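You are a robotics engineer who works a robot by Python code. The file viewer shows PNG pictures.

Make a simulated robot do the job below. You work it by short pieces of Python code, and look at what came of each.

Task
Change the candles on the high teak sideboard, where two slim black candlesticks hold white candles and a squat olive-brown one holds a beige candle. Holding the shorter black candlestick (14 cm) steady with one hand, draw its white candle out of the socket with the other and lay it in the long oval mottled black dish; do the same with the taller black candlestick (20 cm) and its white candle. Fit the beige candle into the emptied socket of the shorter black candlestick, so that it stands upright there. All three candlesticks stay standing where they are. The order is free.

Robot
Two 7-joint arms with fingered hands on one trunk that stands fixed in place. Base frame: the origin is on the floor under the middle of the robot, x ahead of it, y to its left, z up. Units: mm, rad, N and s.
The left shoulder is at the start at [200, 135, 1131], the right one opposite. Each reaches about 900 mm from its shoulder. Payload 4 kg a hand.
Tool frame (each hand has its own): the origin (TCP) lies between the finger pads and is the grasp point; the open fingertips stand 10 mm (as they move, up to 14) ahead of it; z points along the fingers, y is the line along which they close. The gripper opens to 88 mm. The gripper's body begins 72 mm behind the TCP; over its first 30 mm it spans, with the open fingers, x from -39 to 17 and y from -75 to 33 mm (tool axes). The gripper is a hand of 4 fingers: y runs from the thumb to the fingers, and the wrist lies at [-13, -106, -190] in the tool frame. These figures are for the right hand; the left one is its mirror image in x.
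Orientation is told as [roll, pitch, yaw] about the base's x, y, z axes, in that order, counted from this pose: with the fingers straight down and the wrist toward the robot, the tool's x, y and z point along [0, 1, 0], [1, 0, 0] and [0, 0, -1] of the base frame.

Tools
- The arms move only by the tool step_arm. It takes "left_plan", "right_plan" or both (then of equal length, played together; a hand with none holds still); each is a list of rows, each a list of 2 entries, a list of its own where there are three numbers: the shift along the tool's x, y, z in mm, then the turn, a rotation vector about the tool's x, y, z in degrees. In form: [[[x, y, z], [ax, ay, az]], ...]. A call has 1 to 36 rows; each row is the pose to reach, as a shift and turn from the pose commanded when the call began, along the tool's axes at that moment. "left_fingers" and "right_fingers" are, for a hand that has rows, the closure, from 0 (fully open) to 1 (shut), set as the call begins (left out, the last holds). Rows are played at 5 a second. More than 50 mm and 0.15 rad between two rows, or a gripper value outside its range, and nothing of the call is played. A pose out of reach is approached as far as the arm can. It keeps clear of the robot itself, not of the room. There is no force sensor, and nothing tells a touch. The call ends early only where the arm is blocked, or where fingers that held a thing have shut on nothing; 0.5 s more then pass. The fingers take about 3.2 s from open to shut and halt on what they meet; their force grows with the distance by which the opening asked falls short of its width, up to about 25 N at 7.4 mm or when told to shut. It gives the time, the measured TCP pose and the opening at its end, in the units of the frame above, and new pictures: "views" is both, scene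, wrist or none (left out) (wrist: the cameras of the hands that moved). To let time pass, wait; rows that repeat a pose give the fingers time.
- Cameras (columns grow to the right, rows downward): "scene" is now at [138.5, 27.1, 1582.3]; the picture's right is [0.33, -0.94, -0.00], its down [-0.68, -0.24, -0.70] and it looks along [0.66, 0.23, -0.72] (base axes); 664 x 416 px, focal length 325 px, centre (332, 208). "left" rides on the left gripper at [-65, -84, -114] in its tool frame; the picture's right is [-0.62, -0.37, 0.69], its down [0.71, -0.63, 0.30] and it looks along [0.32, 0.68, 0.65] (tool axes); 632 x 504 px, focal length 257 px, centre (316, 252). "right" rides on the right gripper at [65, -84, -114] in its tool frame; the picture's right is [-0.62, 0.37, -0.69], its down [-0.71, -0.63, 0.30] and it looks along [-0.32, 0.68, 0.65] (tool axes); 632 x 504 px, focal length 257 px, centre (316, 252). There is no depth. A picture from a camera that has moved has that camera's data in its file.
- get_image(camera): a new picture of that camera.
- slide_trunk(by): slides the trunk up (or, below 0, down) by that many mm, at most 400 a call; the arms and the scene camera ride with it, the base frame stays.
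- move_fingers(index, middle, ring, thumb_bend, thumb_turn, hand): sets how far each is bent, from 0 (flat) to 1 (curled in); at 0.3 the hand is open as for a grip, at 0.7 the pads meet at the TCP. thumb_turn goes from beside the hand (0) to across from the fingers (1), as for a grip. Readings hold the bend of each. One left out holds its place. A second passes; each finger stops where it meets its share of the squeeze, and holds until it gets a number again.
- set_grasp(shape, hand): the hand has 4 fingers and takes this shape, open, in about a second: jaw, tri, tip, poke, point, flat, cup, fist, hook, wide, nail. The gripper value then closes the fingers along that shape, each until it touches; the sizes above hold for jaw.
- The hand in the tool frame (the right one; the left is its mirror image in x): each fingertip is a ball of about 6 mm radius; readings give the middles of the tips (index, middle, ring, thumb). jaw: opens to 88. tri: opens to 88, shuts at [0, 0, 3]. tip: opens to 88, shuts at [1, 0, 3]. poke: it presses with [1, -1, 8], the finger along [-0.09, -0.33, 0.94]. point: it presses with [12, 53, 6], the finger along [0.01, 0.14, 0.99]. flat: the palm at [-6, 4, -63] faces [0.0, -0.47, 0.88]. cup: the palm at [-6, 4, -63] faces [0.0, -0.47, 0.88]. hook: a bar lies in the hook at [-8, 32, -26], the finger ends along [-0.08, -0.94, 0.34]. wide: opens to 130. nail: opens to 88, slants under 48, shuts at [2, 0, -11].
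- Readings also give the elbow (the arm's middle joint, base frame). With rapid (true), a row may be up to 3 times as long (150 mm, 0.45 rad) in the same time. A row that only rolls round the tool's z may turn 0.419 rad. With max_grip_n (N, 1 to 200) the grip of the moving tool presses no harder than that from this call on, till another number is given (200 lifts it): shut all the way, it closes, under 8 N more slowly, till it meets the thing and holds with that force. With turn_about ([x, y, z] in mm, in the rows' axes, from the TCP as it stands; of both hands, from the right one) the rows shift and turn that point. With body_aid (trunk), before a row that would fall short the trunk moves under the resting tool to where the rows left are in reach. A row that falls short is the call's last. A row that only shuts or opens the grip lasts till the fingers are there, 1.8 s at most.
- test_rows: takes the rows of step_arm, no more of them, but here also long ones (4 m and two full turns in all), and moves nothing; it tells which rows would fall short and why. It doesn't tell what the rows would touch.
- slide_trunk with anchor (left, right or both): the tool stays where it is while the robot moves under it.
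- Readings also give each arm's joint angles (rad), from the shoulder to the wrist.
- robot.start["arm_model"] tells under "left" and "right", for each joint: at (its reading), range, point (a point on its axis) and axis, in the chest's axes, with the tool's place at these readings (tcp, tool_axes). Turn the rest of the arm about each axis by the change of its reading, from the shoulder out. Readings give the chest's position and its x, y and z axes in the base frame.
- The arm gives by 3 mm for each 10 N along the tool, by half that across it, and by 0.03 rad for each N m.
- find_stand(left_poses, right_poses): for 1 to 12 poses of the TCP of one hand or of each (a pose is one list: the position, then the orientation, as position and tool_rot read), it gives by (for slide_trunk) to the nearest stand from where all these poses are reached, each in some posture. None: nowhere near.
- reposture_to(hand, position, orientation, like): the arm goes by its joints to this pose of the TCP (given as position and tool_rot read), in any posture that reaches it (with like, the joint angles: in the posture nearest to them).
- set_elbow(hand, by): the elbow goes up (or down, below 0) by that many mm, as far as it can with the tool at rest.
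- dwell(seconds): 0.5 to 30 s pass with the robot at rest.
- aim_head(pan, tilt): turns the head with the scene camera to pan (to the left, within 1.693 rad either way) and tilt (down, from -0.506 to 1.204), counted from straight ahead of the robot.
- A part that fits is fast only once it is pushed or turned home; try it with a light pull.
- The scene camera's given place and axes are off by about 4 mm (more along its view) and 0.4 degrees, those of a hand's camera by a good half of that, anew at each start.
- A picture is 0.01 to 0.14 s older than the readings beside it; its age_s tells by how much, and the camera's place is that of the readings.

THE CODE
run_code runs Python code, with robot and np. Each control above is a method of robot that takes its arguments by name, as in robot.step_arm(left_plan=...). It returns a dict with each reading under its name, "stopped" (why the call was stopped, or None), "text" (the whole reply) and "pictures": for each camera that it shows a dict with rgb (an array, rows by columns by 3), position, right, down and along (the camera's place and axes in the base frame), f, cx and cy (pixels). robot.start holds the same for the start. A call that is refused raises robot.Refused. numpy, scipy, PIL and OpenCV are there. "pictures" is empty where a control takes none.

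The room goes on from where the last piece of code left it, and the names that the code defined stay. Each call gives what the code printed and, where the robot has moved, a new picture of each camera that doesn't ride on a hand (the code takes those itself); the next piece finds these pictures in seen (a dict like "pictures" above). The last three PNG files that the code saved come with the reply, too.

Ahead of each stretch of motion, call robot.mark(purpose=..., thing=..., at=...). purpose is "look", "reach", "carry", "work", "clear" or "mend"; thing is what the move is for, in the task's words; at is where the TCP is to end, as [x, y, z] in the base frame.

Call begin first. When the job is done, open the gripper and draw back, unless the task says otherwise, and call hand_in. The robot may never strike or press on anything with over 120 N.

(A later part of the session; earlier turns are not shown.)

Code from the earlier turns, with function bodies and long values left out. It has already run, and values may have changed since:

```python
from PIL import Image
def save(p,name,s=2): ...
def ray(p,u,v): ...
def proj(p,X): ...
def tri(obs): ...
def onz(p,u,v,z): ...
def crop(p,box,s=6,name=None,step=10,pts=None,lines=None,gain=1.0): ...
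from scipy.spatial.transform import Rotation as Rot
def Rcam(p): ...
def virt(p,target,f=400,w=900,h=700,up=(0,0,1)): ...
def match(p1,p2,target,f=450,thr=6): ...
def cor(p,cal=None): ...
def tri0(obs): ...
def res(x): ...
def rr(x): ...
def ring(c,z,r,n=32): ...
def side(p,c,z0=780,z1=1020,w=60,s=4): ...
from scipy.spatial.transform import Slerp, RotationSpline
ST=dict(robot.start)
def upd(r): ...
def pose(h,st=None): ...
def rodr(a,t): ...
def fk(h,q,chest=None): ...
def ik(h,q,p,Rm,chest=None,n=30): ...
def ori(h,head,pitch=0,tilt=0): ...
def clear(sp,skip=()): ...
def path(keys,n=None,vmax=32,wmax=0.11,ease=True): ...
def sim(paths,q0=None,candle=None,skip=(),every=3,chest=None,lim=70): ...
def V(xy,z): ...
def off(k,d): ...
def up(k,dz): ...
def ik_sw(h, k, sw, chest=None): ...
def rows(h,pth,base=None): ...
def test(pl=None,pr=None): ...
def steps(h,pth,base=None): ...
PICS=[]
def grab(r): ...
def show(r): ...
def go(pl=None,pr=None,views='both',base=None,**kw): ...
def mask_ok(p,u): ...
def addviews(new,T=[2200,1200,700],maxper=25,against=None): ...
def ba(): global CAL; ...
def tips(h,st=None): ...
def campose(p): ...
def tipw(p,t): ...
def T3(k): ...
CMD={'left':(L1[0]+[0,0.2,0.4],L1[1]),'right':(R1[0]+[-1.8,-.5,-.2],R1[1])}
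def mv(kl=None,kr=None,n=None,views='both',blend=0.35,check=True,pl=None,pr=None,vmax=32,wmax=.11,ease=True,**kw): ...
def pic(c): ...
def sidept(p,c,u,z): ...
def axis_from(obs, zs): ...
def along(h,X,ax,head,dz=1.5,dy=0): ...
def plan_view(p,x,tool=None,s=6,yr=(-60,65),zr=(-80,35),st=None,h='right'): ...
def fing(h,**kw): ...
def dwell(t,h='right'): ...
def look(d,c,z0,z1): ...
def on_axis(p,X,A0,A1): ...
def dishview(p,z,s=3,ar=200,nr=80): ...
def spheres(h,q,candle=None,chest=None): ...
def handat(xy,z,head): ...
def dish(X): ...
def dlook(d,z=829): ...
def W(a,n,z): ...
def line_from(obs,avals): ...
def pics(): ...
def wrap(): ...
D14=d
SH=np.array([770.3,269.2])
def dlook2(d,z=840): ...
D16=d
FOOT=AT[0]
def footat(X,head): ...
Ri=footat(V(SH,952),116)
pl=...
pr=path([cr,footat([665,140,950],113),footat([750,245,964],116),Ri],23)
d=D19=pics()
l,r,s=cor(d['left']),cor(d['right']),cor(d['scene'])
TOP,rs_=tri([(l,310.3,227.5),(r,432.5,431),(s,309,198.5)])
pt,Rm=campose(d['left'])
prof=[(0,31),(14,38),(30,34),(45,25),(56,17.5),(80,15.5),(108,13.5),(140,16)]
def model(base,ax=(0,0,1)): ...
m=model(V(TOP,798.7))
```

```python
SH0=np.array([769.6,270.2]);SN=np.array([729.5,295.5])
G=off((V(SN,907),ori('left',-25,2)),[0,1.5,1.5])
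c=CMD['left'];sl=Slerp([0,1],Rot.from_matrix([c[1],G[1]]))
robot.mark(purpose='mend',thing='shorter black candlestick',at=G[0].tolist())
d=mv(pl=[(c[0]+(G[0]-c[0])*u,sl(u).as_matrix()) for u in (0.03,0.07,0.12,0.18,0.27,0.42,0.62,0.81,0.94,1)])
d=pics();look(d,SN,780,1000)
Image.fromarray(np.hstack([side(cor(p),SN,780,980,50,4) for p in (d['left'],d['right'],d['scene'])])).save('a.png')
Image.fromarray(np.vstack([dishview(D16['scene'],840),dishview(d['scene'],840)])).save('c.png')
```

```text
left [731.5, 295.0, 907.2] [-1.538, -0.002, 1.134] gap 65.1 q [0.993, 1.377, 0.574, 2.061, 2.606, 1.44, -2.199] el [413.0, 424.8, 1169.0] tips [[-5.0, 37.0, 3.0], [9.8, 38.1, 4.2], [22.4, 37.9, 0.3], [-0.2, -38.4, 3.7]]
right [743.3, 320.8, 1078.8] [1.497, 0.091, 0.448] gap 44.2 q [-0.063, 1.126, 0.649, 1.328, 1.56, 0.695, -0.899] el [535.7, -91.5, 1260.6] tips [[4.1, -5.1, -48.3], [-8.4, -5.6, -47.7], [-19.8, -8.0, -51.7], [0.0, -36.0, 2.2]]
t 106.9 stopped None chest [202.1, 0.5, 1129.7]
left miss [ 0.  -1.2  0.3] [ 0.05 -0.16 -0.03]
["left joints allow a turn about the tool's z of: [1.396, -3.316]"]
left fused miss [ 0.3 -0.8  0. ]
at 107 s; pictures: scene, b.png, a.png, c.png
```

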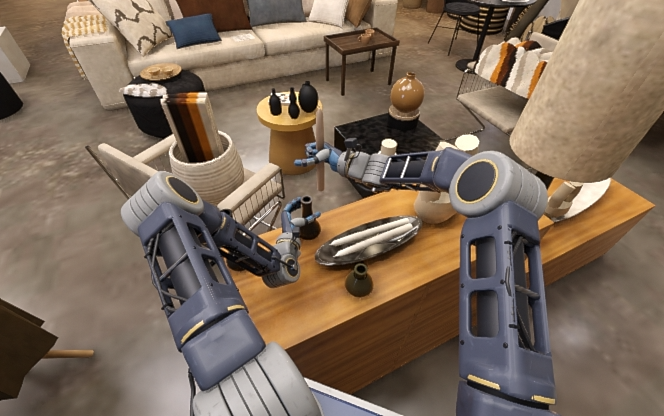

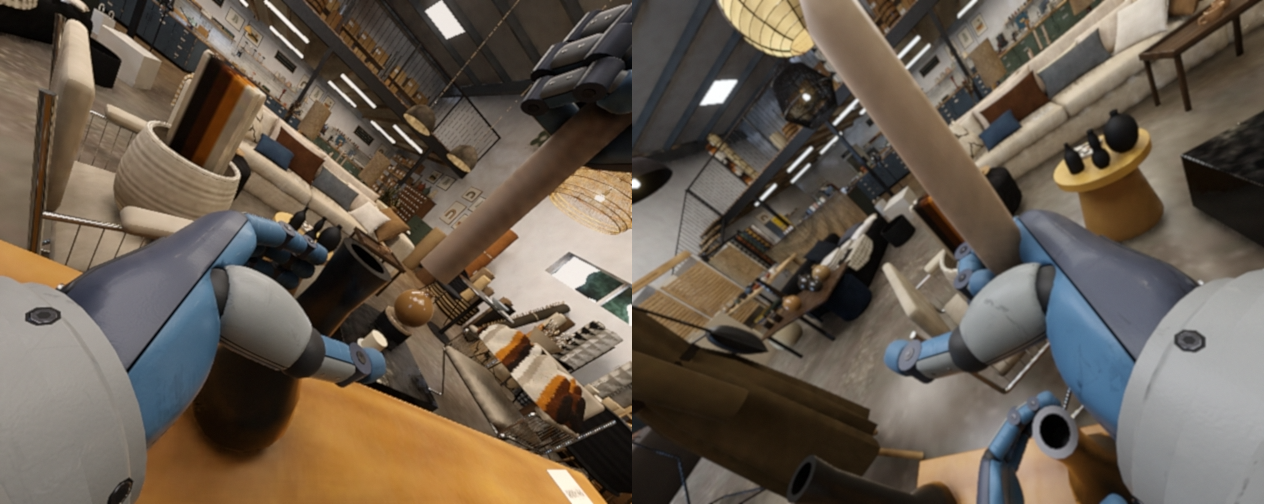

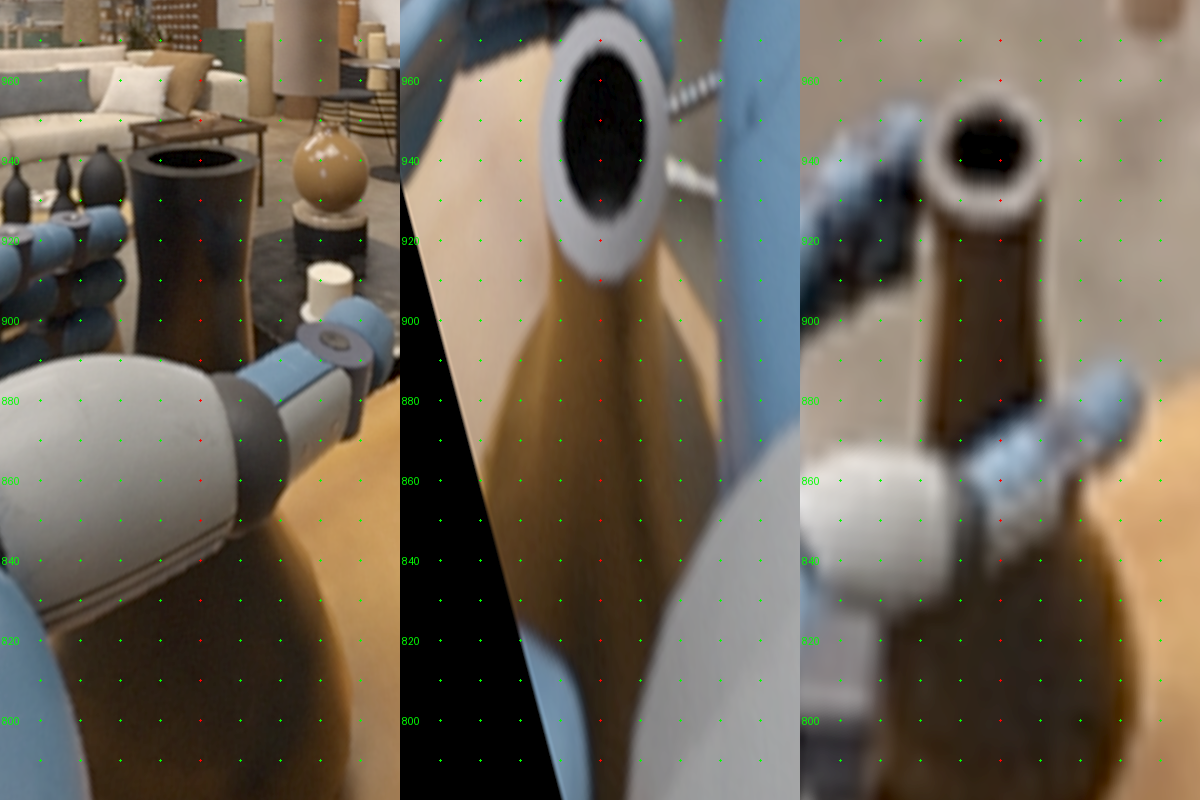

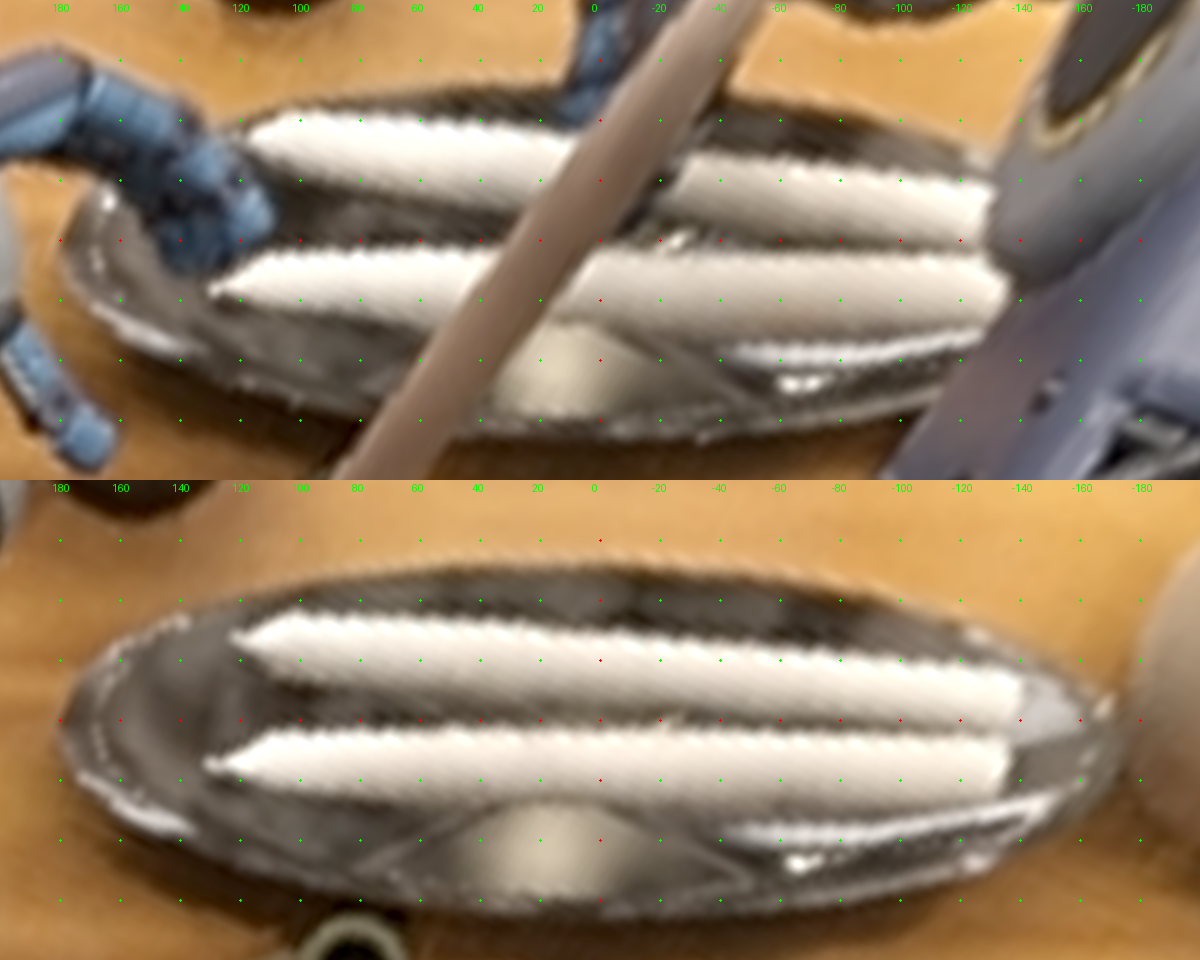

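```python
G=off(CMD['left'],[0,1.8,0])
mv(pl=[G]*9,left_fingers=1.0,max_grip_n=15,blend=0,views=None)
assert 20<ST['left_finger_gap']<31
SN=np.array([730.6,297.1]);STG=np.array([755.5,280.])
dl=np.r_[STG-SN,0];c=CMD['left']
robot.mark(purpose='mend',thing='shorter black candlestick (set it back)',at=(c[0]+dl).tolist())
uz=[(0,2),(0.03,4),(0.2,4),(0.45,4),(0.72,4),(0.93,4),(1,3),(1,1),(1,0)]
pl=[(c[0]+dl*u+[0,0,z],c[1]) for u,z in uz]
c=CMD['right'];dr=np.r_[STG-SH,0]
pr=[(c[0]+dr*u,c[1]) for u,z in uz]
d=mv(pl=pl,pr=pr,blend=0.2)
def slook(d,c):
    Image.fromarray(np.hstack([side(cor(p),c,780,1220,50,3) for p in (d['left'],d['right'],d['scene'])])).save('a.png')
    Image.fromarray(np.hstack([side(cor(p),c,900,990,30,8) for p in (d['left'],d['right'],d['scene'])])).save('b.png')
slook(d,STG)
```

```text
left [732.0, 298.7, 905.7] [-1.538, -0.002, 1.132] gap 24.2 q [0.993, 1.377, 0.574, 2.056, 2.604, 1.435, -2.196] el [413.0, 424.8, 1169.0] tips [[-5.4, 16.5, 2.9], [9.6, 16.7, 1.7], [23.5, 15.6, 0.6], [-0.2, -19.0, 1.4]]
right [743.4, 320.7, 1078.8] [1.497, 0.091, 0.448] gap 44.2 q [-0.063, 1.126, 0.649, 1.33, 1.56, 0.695, -0.899] el [537.8, -91.8, 1258.8] tips [[4.1, -5.1, -48.3], [-8.4, -5.6, -47.7], [-19.8, -8.0, -51.7], [0.0, -36.0, 2.2]]
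t 109.2 stopped None chest [202.1, 0.4, 1129.7]
left miss [-0.4  1.1 -1.3] [ 0.02 -0.09 -0.12]
["left joints allow a turn about the tool's z of: [1.396, -3.316]"]
left [757.3, 280.6, 908.6] [-1.54, -0.001, 1.134] gap 21.7 q [0.941, 1.388, 0.616, 2.012, 2.663, 1.417, -2.22] el [427.0, 413.4, 1166.4] tips [[-5.4, 16.5, 2.9], [10.3, 17.0, 2.7], [24.3, 17.1, -0.3], [-0.2, -19.0, 1.4]]
right [729.8, 330.3, 1078.0] [1.497, 0.093, 0.448] gap 44.3 q [-0.065, 1.114, 0.675, 1.377, 1.613, 0.667, -0.962] el [535.3, -89.9, 1261.8] tips [[4.1, -5.1, -48.3], [-8.4, -5.6, -47.7], [-19.8, -8.0, -51.7], [-0.4, -36.4, 2.7]]
t 111.4 stopped None chest [201.8, -0.7, 1128.3]
left miss [0.  0.1 1.6] [-0.08 -0.17 -0.01]
right miss [ 0.8 -1.4 -0.8] [-0.21  0.04 -0.11]
["left joints allow a turn about the tool's z of: [1.396, -0.349]", "right joints allow a turn about the tool's z of: [1.571, -1.396]"]
left fused miss [-0.3 -0.3  0.7]
right fused miss [ 0.1 -0.9 -0.6]
at 111 s; pictures: scene, a.png, b.png
```

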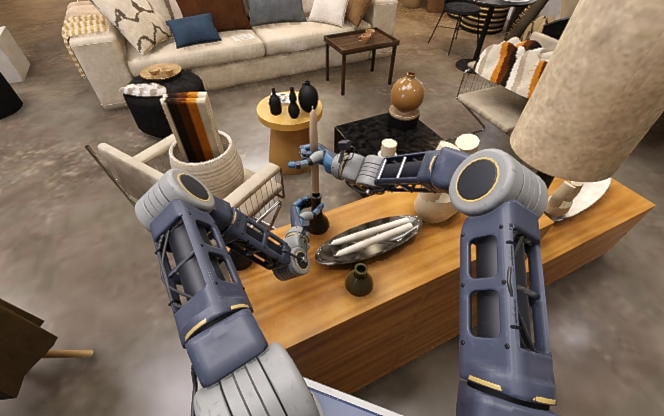

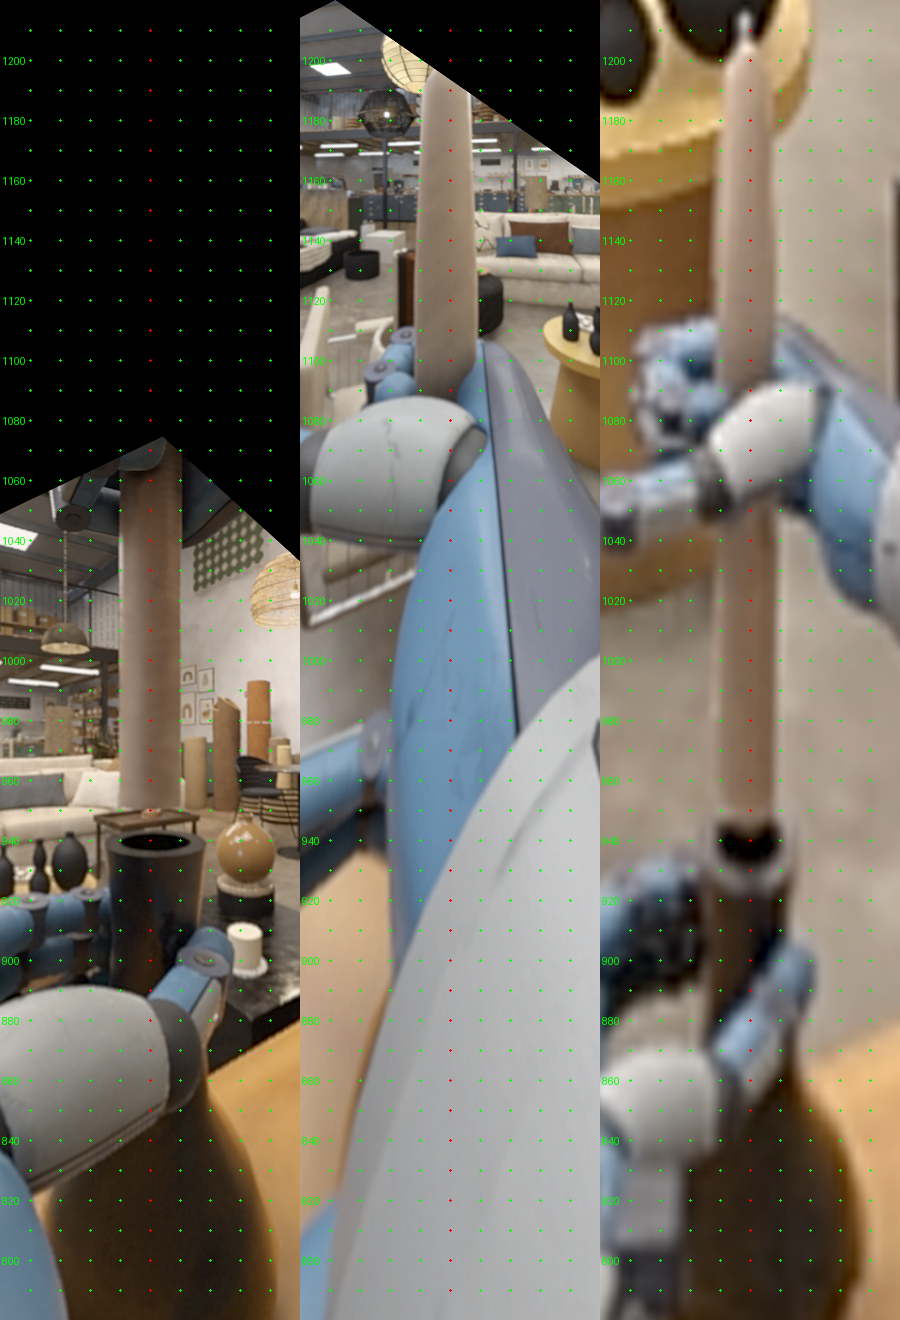

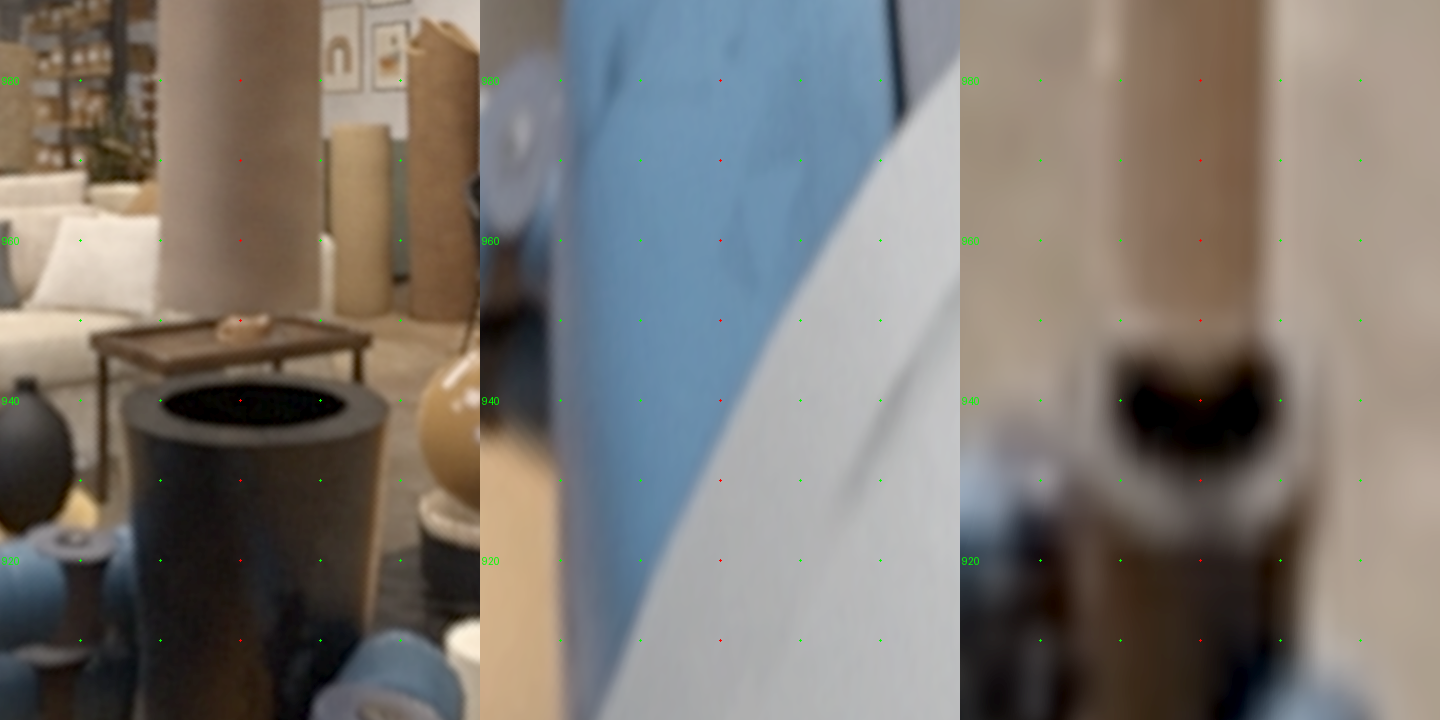

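```python
D21=d
lefts=[x['left'] for x in PICS if 'left' in x]
l20=lefts[-2];print(l20['position'],lefts[-1]['position'])
print('foot before',np.round(axis_from([(cor(D19['left']),SH,(0,955),(0.2,1040)),(cor(l20),np.array([729.5,295.5]),(26.6,957),(26.6,979))],[955]),1))
print('foot now',np.round(axis_from([(cor(d['left']),STG,(0,955),(0.2,1050)),(cor(d['right']),STG,(-1.3,1110),(-1.2,1185))],[951,1070,1200]),1))
SK=np.array([752.2,277.4])
ims=[]
for p,c in((d['left'],SK),(D14['left'],np.array([770.3,269.2])),(l20,np.array([730.6,297.1]))):
    v=virt(cor(p),V(c,938),2200,640,300);ims.append(crop(v,(0,0,640,300),1,step=5000,gain=1.7,lines=[ring(c,939.3,16.1,64)]))
ims2=[]
for p,c in((d['scene'],SK),(D14['scene'],np.array([770.3,269.2])),([x['scene'] for x in PICS if 'scene' in x][-2],np.array([730.6,297.1]))):
    v=virt(cor(p),V(c,938),7000,400,300);ims2.append(crop(v,(0,0,400,300),1,step=5000,gain=1.2,lines=[ring(c,939.3,16.1,64),ring(c,939.3,11.2,64)]))
Image.fromarray(np.hstack([np.vstack(ims),np.vstack(ims2)])).save('a.png')
```

```text
[595.1 267.  975.1] [619.7 251.  975.1]
foot before [[772.1 269.6 955. ]]
foot now [[ 753.5  279.6  951. ]
 [ 753.5  279.4 1070. ]
 [ 753.5  279.1 1200. ]]
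at 111 s; pictures: a.png
```

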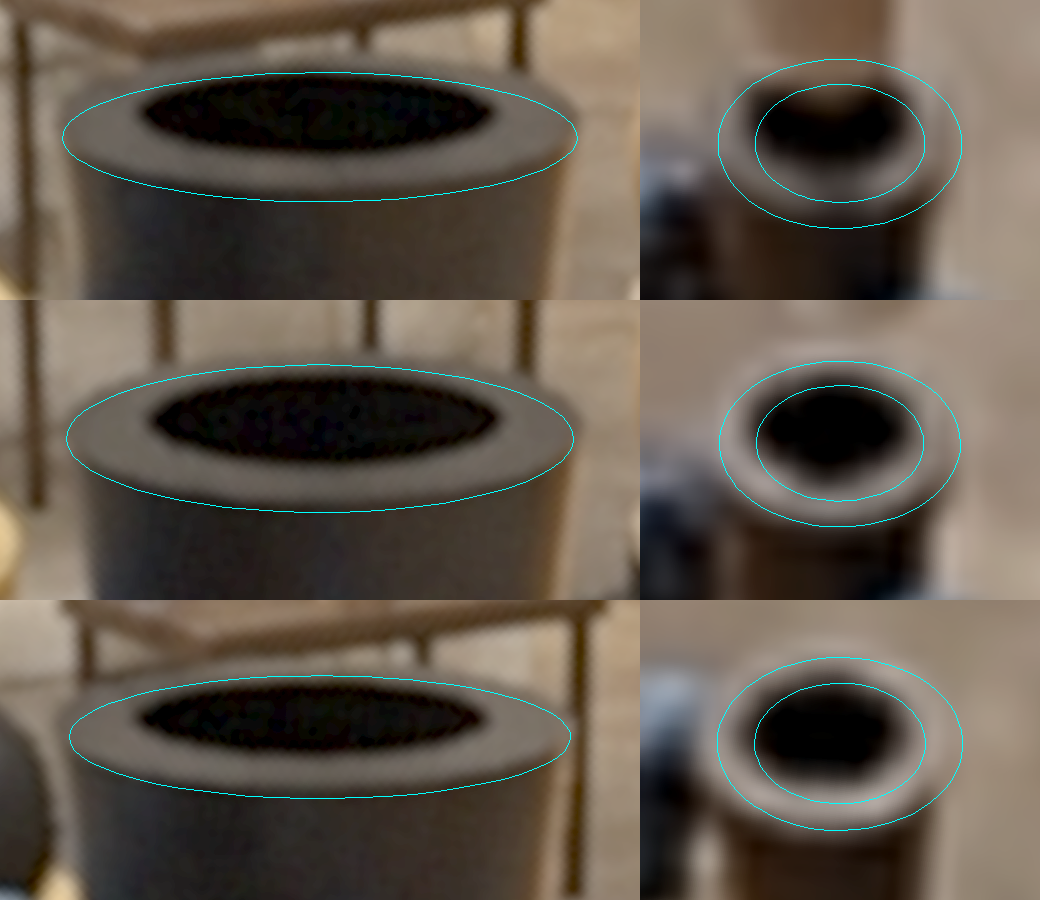

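```python
SK=np.array([752.7,277.5]);c=CMD['right']
robot.mark(purpose='carry',thing='beige candle, into the socket of the shorter black candlestick',at=(c[0]+[-1.8,-2.3,-36]).tolist())
d=mv(pr=[(c[0]+[-1.8*u,-2.3*u,-z],c[1]) for u,z in ((.6,2),(1,5),(1,8),(1,11),(1,14),(1,17),(1,20))],blend=0);d['left']=pic('left')
slook(d,SK)
```

```text
left [757.2, 280.7, 908.3] [-1.537, -0.001, 1.135] gap 21.8 q [0.941, 1.388, 0.616, 2.012, 2.663, 1.417, -2.22] el [427.0, 413.4, 1166.4] tips [[-4.5, 16.2, 3.6], [9.0, 16.8, 3.6], [22.9, 15.8, -0.5], [-0.2, -19.0, 1.4]]
right [727.0, 329.1, 1059.8] [1.497, 0.091, 0.448] gap 44.2 q [-0.061, 1.148, 0.674, 1.381, 1.625, 0.675, -1.009] el [537.4, -92.4, 1251.3] tips [[4.1, -5.1, -48.3], [-8.4, -5.6, -47.7], [-19.8, -8.0, -51.7], [-0.7, -35.5, 3.0]]
t 113.2 stopped None chest [201.8, -0.7, 1128.3]
right miss [-0.2 -0.1  1.1] [-0.13 -0.07 -0.09]
["right joints allow a turn about the tool's z of: [1.571, -1.396]"]
right fused miss [-0.2  0.9  1.1]
at 113 s; pictures: scene, a.png, b.png
```

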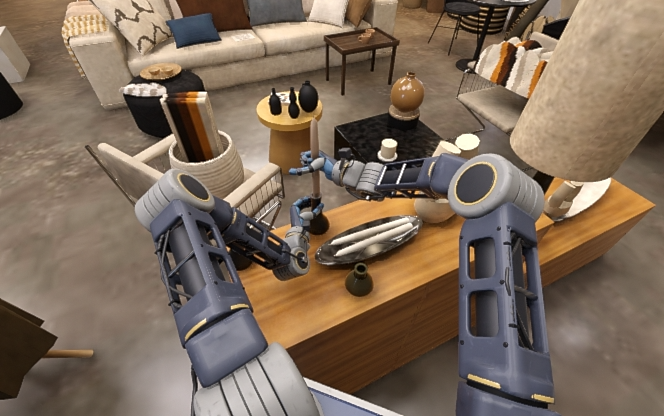

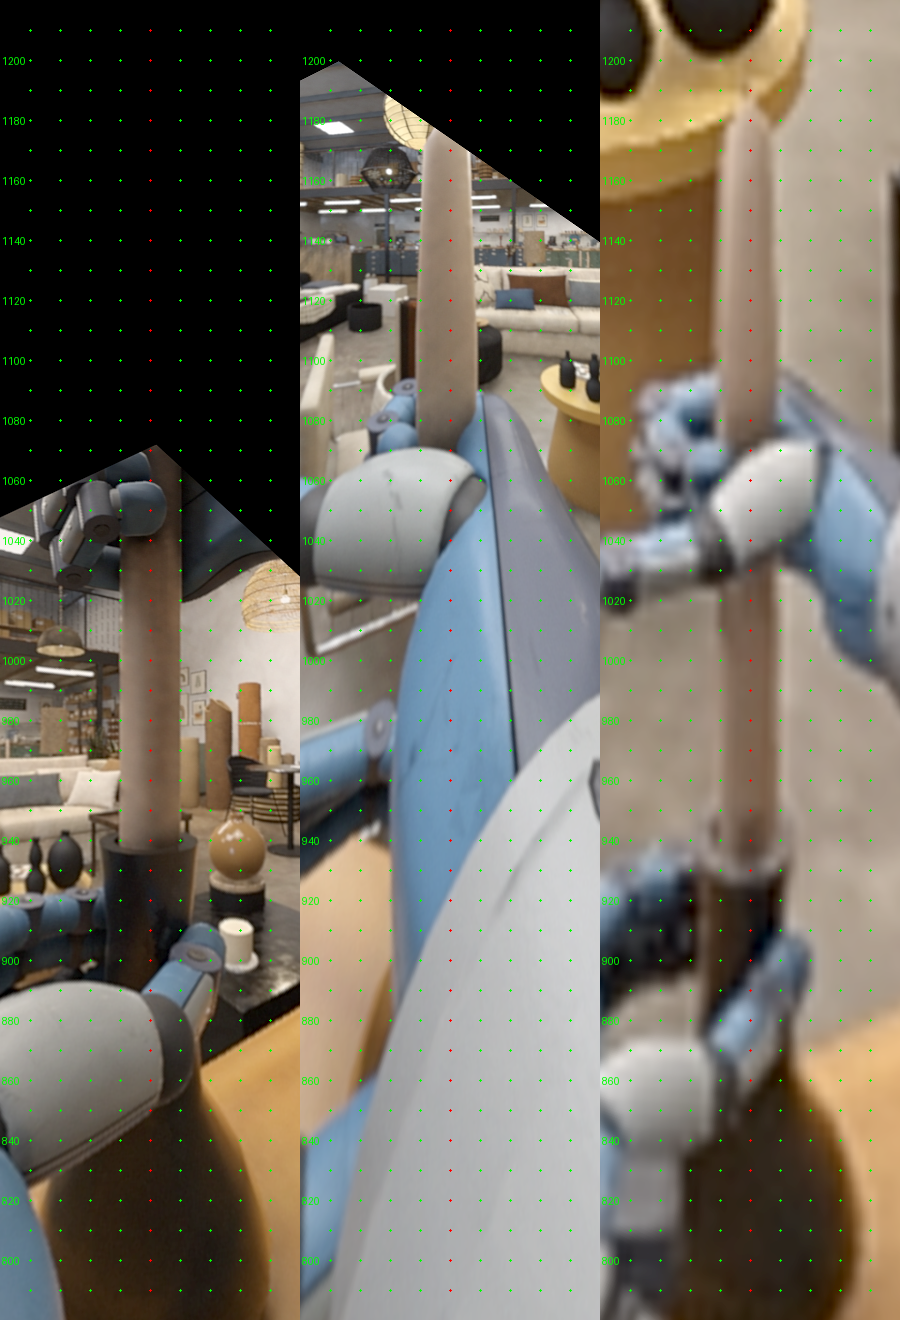

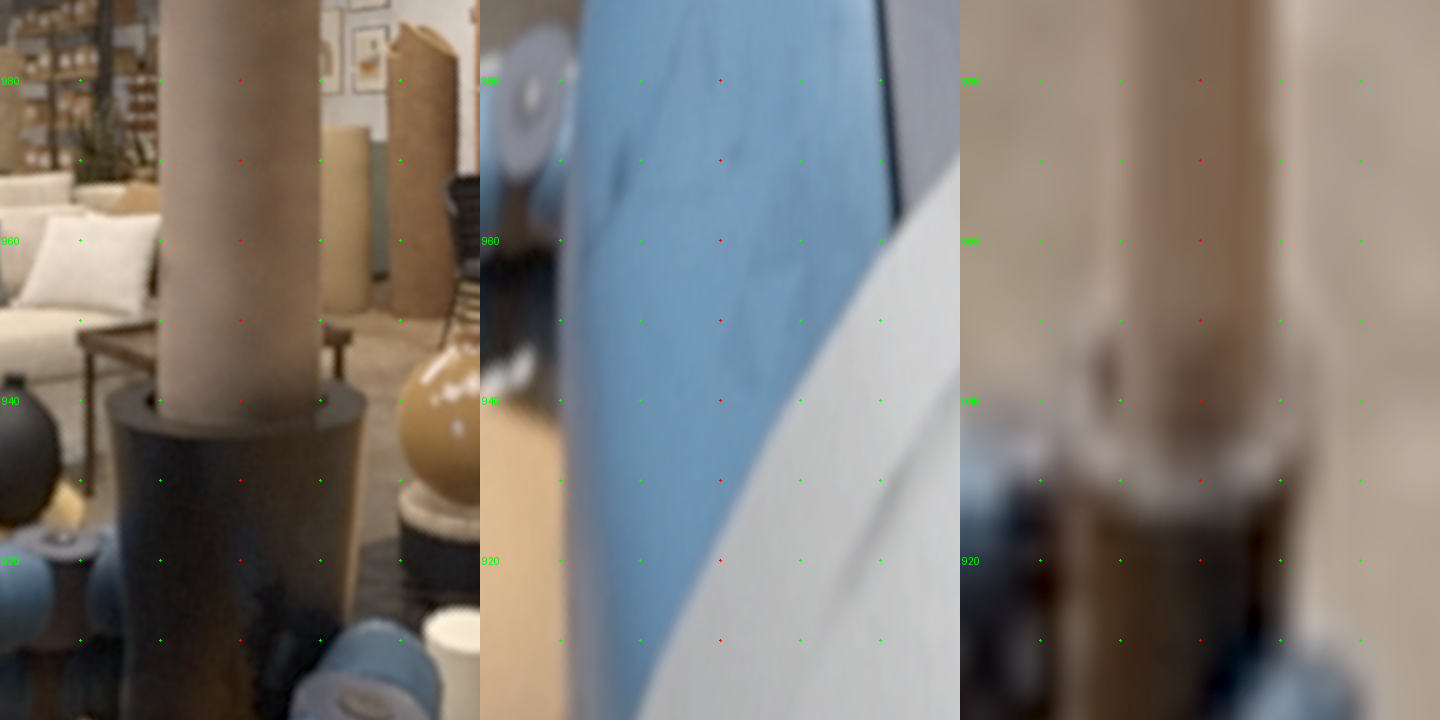

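```python
import inspect
print(CMD)
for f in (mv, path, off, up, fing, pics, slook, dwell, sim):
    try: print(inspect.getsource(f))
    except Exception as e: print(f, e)
print({k:v for k,v in ST.items() if k not in('pictures','text')})
d=pics()
for k in d: save(d[k],k+'_now')
```

```text
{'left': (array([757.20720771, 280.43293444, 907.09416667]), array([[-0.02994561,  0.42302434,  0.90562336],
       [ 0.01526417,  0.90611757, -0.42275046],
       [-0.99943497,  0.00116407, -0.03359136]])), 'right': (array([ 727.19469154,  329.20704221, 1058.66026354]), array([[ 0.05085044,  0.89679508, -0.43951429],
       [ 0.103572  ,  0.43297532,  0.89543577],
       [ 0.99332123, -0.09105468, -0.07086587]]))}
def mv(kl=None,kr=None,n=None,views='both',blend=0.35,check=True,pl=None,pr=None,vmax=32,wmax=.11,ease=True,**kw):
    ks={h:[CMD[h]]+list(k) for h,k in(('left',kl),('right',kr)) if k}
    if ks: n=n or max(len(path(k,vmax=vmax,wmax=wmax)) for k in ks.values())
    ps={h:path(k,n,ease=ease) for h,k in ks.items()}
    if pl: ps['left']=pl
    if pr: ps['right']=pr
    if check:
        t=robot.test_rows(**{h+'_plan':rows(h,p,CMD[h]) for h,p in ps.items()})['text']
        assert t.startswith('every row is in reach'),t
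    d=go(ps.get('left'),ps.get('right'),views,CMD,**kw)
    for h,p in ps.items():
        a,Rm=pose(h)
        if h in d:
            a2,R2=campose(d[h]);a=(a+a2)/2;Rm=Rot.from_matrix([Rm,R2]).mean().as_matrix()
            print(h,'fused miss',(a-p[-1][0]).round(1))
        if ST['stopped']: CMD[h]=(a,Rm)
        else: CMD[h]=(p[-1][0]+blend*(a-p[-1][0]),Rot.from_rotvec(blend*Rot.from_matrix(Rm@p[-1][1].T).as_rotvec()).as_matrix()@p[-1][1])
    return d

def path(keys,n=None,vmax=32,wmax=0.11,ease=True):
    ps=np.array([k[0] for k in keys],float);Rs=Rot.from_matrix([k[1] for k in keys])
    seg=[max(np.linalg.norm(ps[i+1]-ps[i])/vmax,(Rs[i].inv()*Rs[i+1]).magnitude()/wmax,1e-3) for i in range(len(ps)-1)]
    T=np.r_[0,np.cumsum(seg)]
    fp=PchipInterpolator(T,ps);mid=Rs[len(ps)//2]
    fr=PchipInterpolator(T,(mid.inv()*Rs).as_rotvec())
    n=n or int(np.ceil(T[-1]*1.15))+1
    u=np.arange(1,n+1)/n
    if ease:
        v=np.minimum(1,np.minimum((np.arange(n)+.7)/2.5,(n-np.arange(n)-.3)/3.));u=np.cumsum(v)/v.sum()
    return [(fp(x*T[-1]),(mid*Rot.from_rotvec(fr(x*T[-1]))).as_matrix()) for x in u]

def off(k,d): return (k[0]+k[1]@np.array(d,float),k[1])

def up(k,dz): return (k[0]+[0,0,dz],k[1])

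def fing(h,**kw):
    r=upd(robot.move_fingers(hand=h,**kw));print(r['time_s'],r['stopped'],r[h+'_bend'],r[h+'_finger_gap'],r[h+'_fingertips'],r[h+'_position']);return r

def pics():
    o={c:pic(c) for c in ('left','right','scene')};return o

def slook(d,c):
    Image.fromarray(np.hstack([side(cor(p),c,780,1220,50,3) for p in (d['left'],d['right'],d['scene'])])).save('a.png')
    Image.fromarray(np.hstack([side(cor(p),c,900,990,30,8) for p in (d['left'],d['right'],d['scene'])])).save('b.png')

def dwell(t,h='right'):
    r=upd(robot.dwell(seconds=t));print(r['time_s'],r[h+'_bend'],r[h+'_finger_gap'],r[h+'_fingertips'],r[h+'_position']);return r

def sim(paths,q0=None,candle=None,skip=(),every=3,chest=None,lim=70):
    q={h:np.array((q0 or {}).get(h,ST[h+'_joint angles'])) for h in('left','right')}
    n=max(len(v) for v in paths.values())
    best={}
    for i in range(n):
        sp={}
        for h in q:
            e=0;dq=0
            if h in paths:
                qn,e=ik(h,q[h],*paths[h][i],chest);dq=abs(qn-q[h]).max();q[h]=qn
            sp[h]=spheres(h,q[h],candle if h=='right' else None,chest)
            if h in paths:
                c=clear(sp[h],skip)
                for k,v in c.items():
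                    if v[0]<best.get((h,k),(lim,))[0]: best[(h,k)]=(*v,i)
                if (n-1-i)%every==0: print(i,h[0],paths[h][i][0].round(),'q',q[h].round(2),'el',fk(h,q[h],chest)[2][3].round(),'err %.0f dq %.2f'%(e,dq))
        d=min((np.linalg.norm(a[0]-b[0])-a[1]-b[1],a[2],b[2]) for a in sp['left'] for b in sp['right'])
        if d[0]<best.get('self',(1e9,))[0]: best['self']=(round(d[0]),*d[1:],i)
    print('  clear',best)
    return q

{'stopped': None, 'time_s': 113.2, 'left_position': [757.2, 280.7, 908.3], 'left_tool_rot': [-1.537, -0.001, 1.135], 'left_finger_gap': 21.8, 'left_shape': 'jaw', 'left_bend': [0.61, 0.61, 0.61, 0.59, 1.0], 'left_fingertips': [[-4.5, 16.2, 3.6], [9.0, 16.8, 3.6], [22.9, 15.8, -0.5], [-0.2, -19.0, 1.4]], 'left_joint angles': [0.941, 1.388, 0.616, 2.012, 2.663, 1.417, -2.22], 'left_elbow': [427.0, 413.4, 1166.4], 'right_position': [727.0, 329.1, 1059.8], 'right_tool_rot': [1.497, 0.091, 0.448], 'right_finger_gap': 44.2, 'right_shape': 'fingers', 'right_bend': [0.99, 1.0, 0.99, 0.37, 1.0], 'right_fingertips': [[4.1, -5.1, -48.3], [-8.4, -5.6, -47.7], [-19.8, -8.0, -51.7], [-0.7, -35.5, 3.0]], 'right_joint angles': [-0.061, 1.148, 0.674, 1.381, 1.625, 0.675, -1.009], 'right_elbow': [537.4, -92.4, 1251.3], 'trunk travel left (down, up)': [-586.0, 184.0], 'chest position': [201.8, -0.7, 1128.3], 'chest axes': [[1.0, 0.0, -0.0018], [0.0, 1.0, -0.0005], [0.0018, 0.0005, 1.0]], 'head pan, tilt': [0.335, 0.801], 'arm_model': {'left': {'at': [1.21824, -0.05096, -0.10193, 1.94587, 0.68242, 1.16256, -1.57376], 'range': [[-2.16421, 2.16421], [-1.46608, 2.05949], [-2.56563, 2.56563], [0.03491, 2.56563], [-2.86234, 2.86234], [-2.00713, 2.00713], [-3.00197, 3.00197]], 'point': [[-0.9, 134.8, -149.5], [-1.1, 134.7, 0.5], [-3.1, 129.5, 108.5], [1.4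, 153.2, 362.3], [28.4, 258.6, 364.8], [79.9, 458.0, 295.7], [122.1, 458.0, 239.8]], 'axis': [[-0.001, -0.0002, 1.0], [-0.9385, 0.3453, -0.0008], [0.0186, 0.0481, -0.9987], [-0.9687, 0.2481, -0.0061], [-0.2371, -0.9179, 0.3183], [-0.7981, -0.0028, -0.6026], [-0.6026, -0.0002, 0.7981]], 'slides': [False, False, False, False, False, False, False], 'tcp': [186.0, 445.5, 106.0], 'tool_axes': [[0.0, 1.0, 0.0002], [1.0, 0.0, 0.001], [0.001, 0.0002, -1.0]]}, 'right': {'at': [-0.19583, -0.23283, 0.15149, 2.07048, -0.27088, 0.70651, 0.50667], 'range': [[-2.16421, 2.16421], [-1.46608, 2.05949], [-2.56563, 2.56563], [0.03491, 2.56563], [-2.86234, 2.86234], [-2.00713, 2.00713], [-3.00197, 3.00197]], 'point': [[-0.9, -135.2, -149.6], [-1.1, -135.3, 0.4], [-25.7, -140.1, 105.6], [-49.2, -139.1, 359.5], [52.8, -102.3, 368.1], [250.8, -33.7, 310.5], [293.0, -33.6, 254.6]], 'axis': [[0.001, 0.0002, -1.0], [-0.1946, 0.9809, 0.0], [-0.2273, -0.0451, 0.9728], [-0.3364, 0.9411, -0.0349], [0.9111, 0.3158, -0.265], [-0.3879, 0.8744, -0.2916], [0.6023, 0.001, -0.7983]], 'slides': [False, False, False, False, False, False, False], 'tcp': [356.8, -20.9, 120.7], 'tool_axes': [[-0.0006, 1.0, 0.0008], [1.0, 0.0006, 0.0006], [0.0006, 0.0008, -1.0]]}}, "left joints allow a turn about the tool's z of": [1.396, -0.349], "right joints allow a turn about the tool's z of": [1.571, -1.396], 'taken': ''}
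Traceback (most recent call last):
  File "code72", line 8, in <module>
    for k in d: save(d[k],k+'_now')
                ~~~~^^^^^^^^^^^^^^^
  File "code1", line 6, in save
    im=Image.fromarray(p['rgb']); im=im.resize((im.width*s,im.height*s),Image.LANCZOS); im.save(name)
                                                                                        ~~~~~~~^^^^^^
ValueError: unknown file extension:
at 113 s; pictures: none, as the robot has not moved
```

```python
slook(d,SK); save(d['scene'],'c.png')
```

```text
at 113 s; pictures: a.png, b.png, c.png
```

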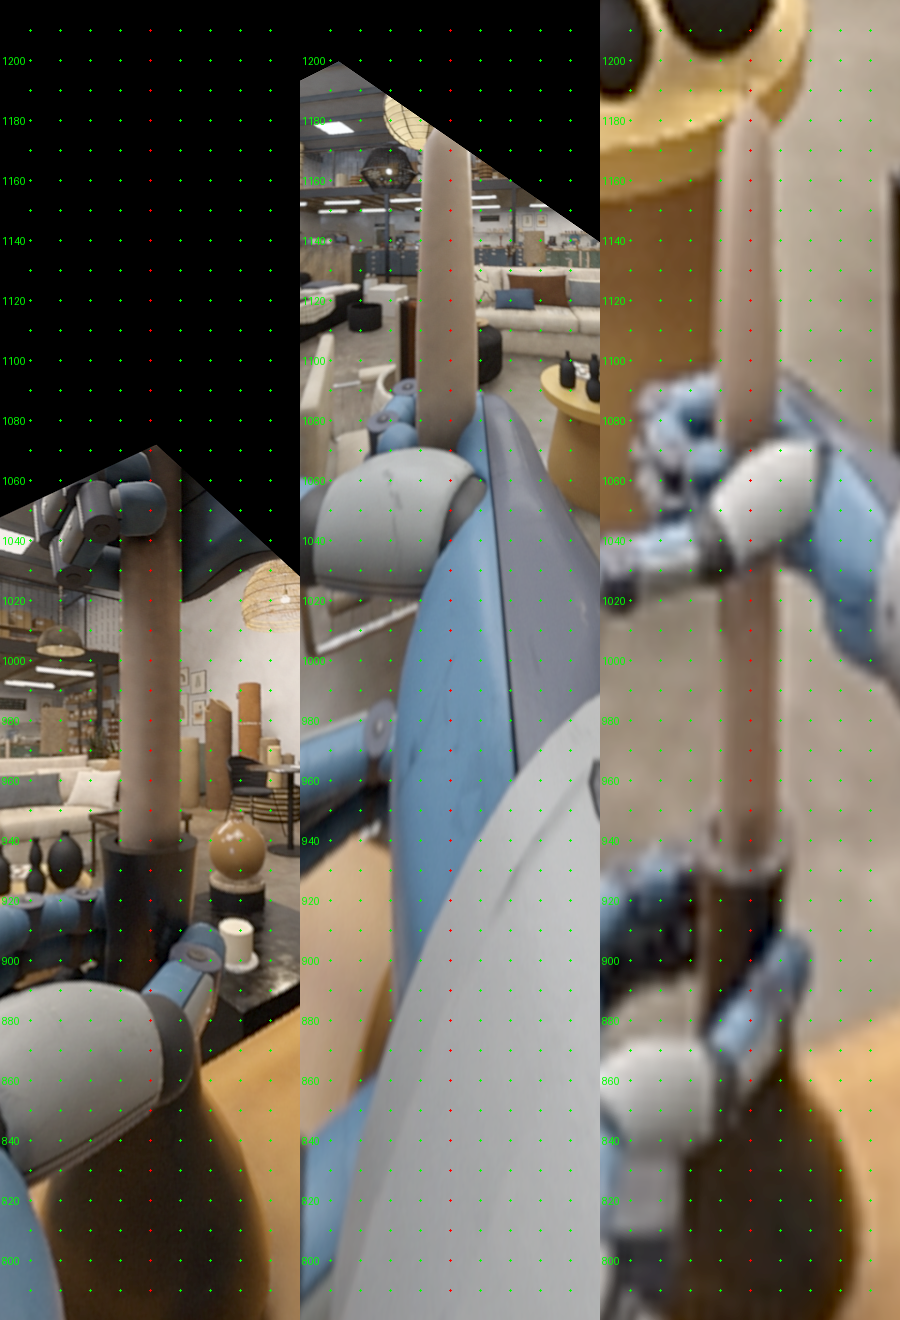

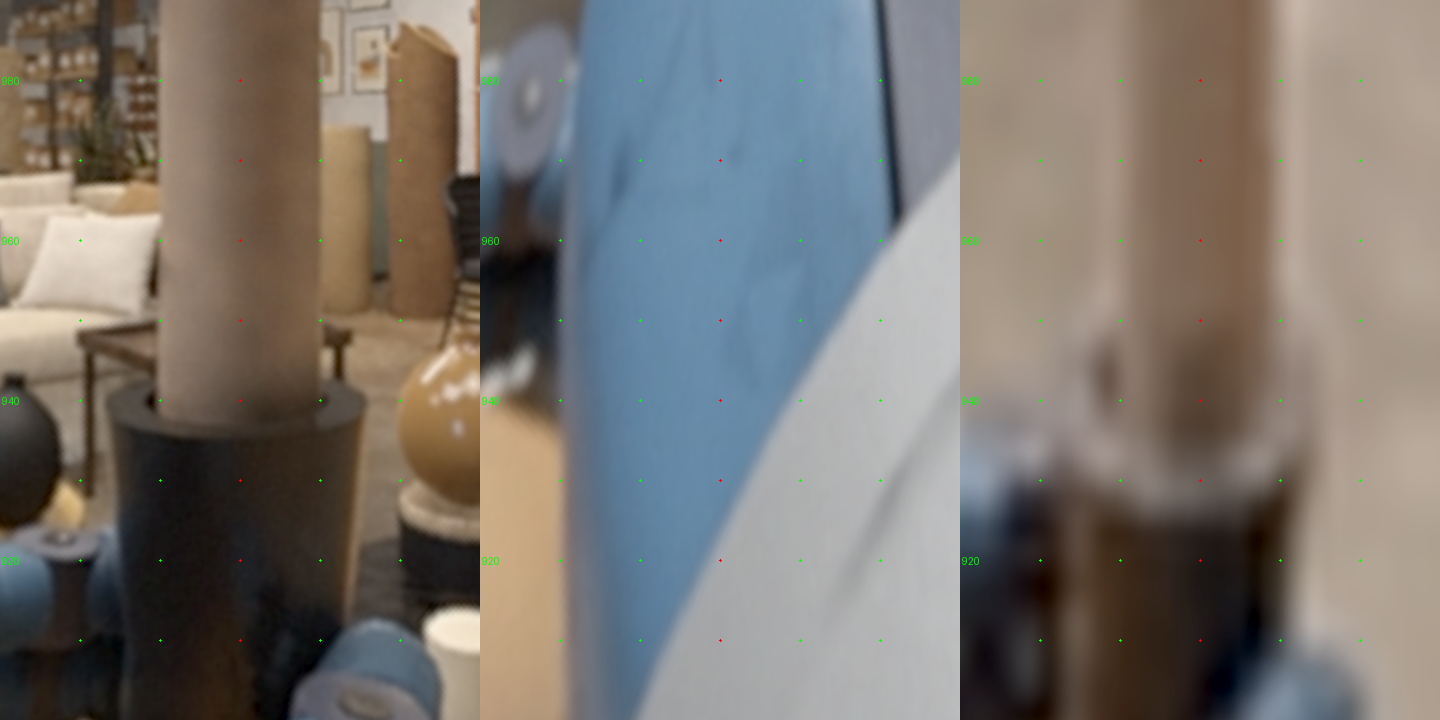

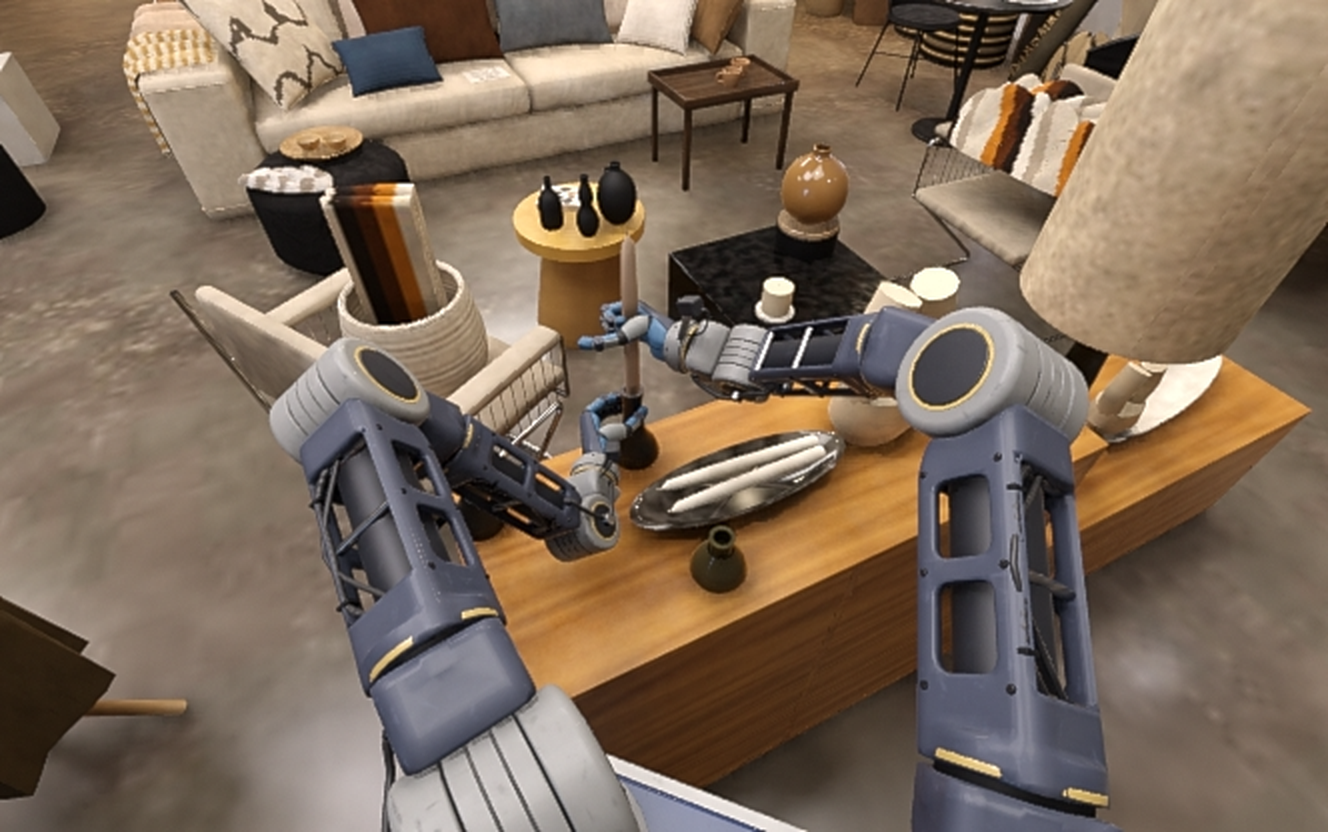

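```python
d0=d
k=up(CMD['right'],-20.0)
robot.mark(purpose='work',thing='beige candle',at=k[0].round().tolist())
mv(kr=[k],n=8,views='none',blend=0.0)
d=pics(); slook(d,SK)
print(ST['right_position'],ST['right_tool_rot'],ST['left_position'],ST['left_tool_rot'],ST['right_bend'])
```

```text
left [757.5, 280.5, 908.2] [-1.537, -0.003, 1.135] gap 21.8 q [0.941, 1.389, 0.616, 2.011, 2.663, 1.415, -2.22] el [427.0, 413.4, 1166.4] tips [[-4.5, 16.2, 3.6], [9.0, 16.8, 3.6], [22.9, 15.8, -0.5], [-0.2, -19.0, 1.4]]
right [727.5, 329.8, 1040.5] [1.495, 0.09, 0.447] gap 44.3 q [-0.066, 1.185, 0.67, 1.368, 1.63, 0.681, -1.044] el [543.4, -90.6, 1238.5] tips [[4.1, -5.1, -48.3], [-8.4, -5.6, -47.7], [-19.8, -8.0, -51.7], [-0.7, -36.7, 1.9]]
t 114.9 stopped None chest [201.7, -0.8, 1128.4]
right miss [0.3 0.6 1.8] [-0.21 -0.17 -0.14]
["right joints allow a turn about the tool's z of: [1.571, -1.222]"]
[727.5, 329.8, 1040.5] [1.495, 0.09, 0.447] [757.5, 280.5, 908.2] [-1.537, -0.003, 1.135] [0.99, 1.0, 0.99, 0.35, 1.0]
at 115 s; pictures: scene, a.png, b.png
```

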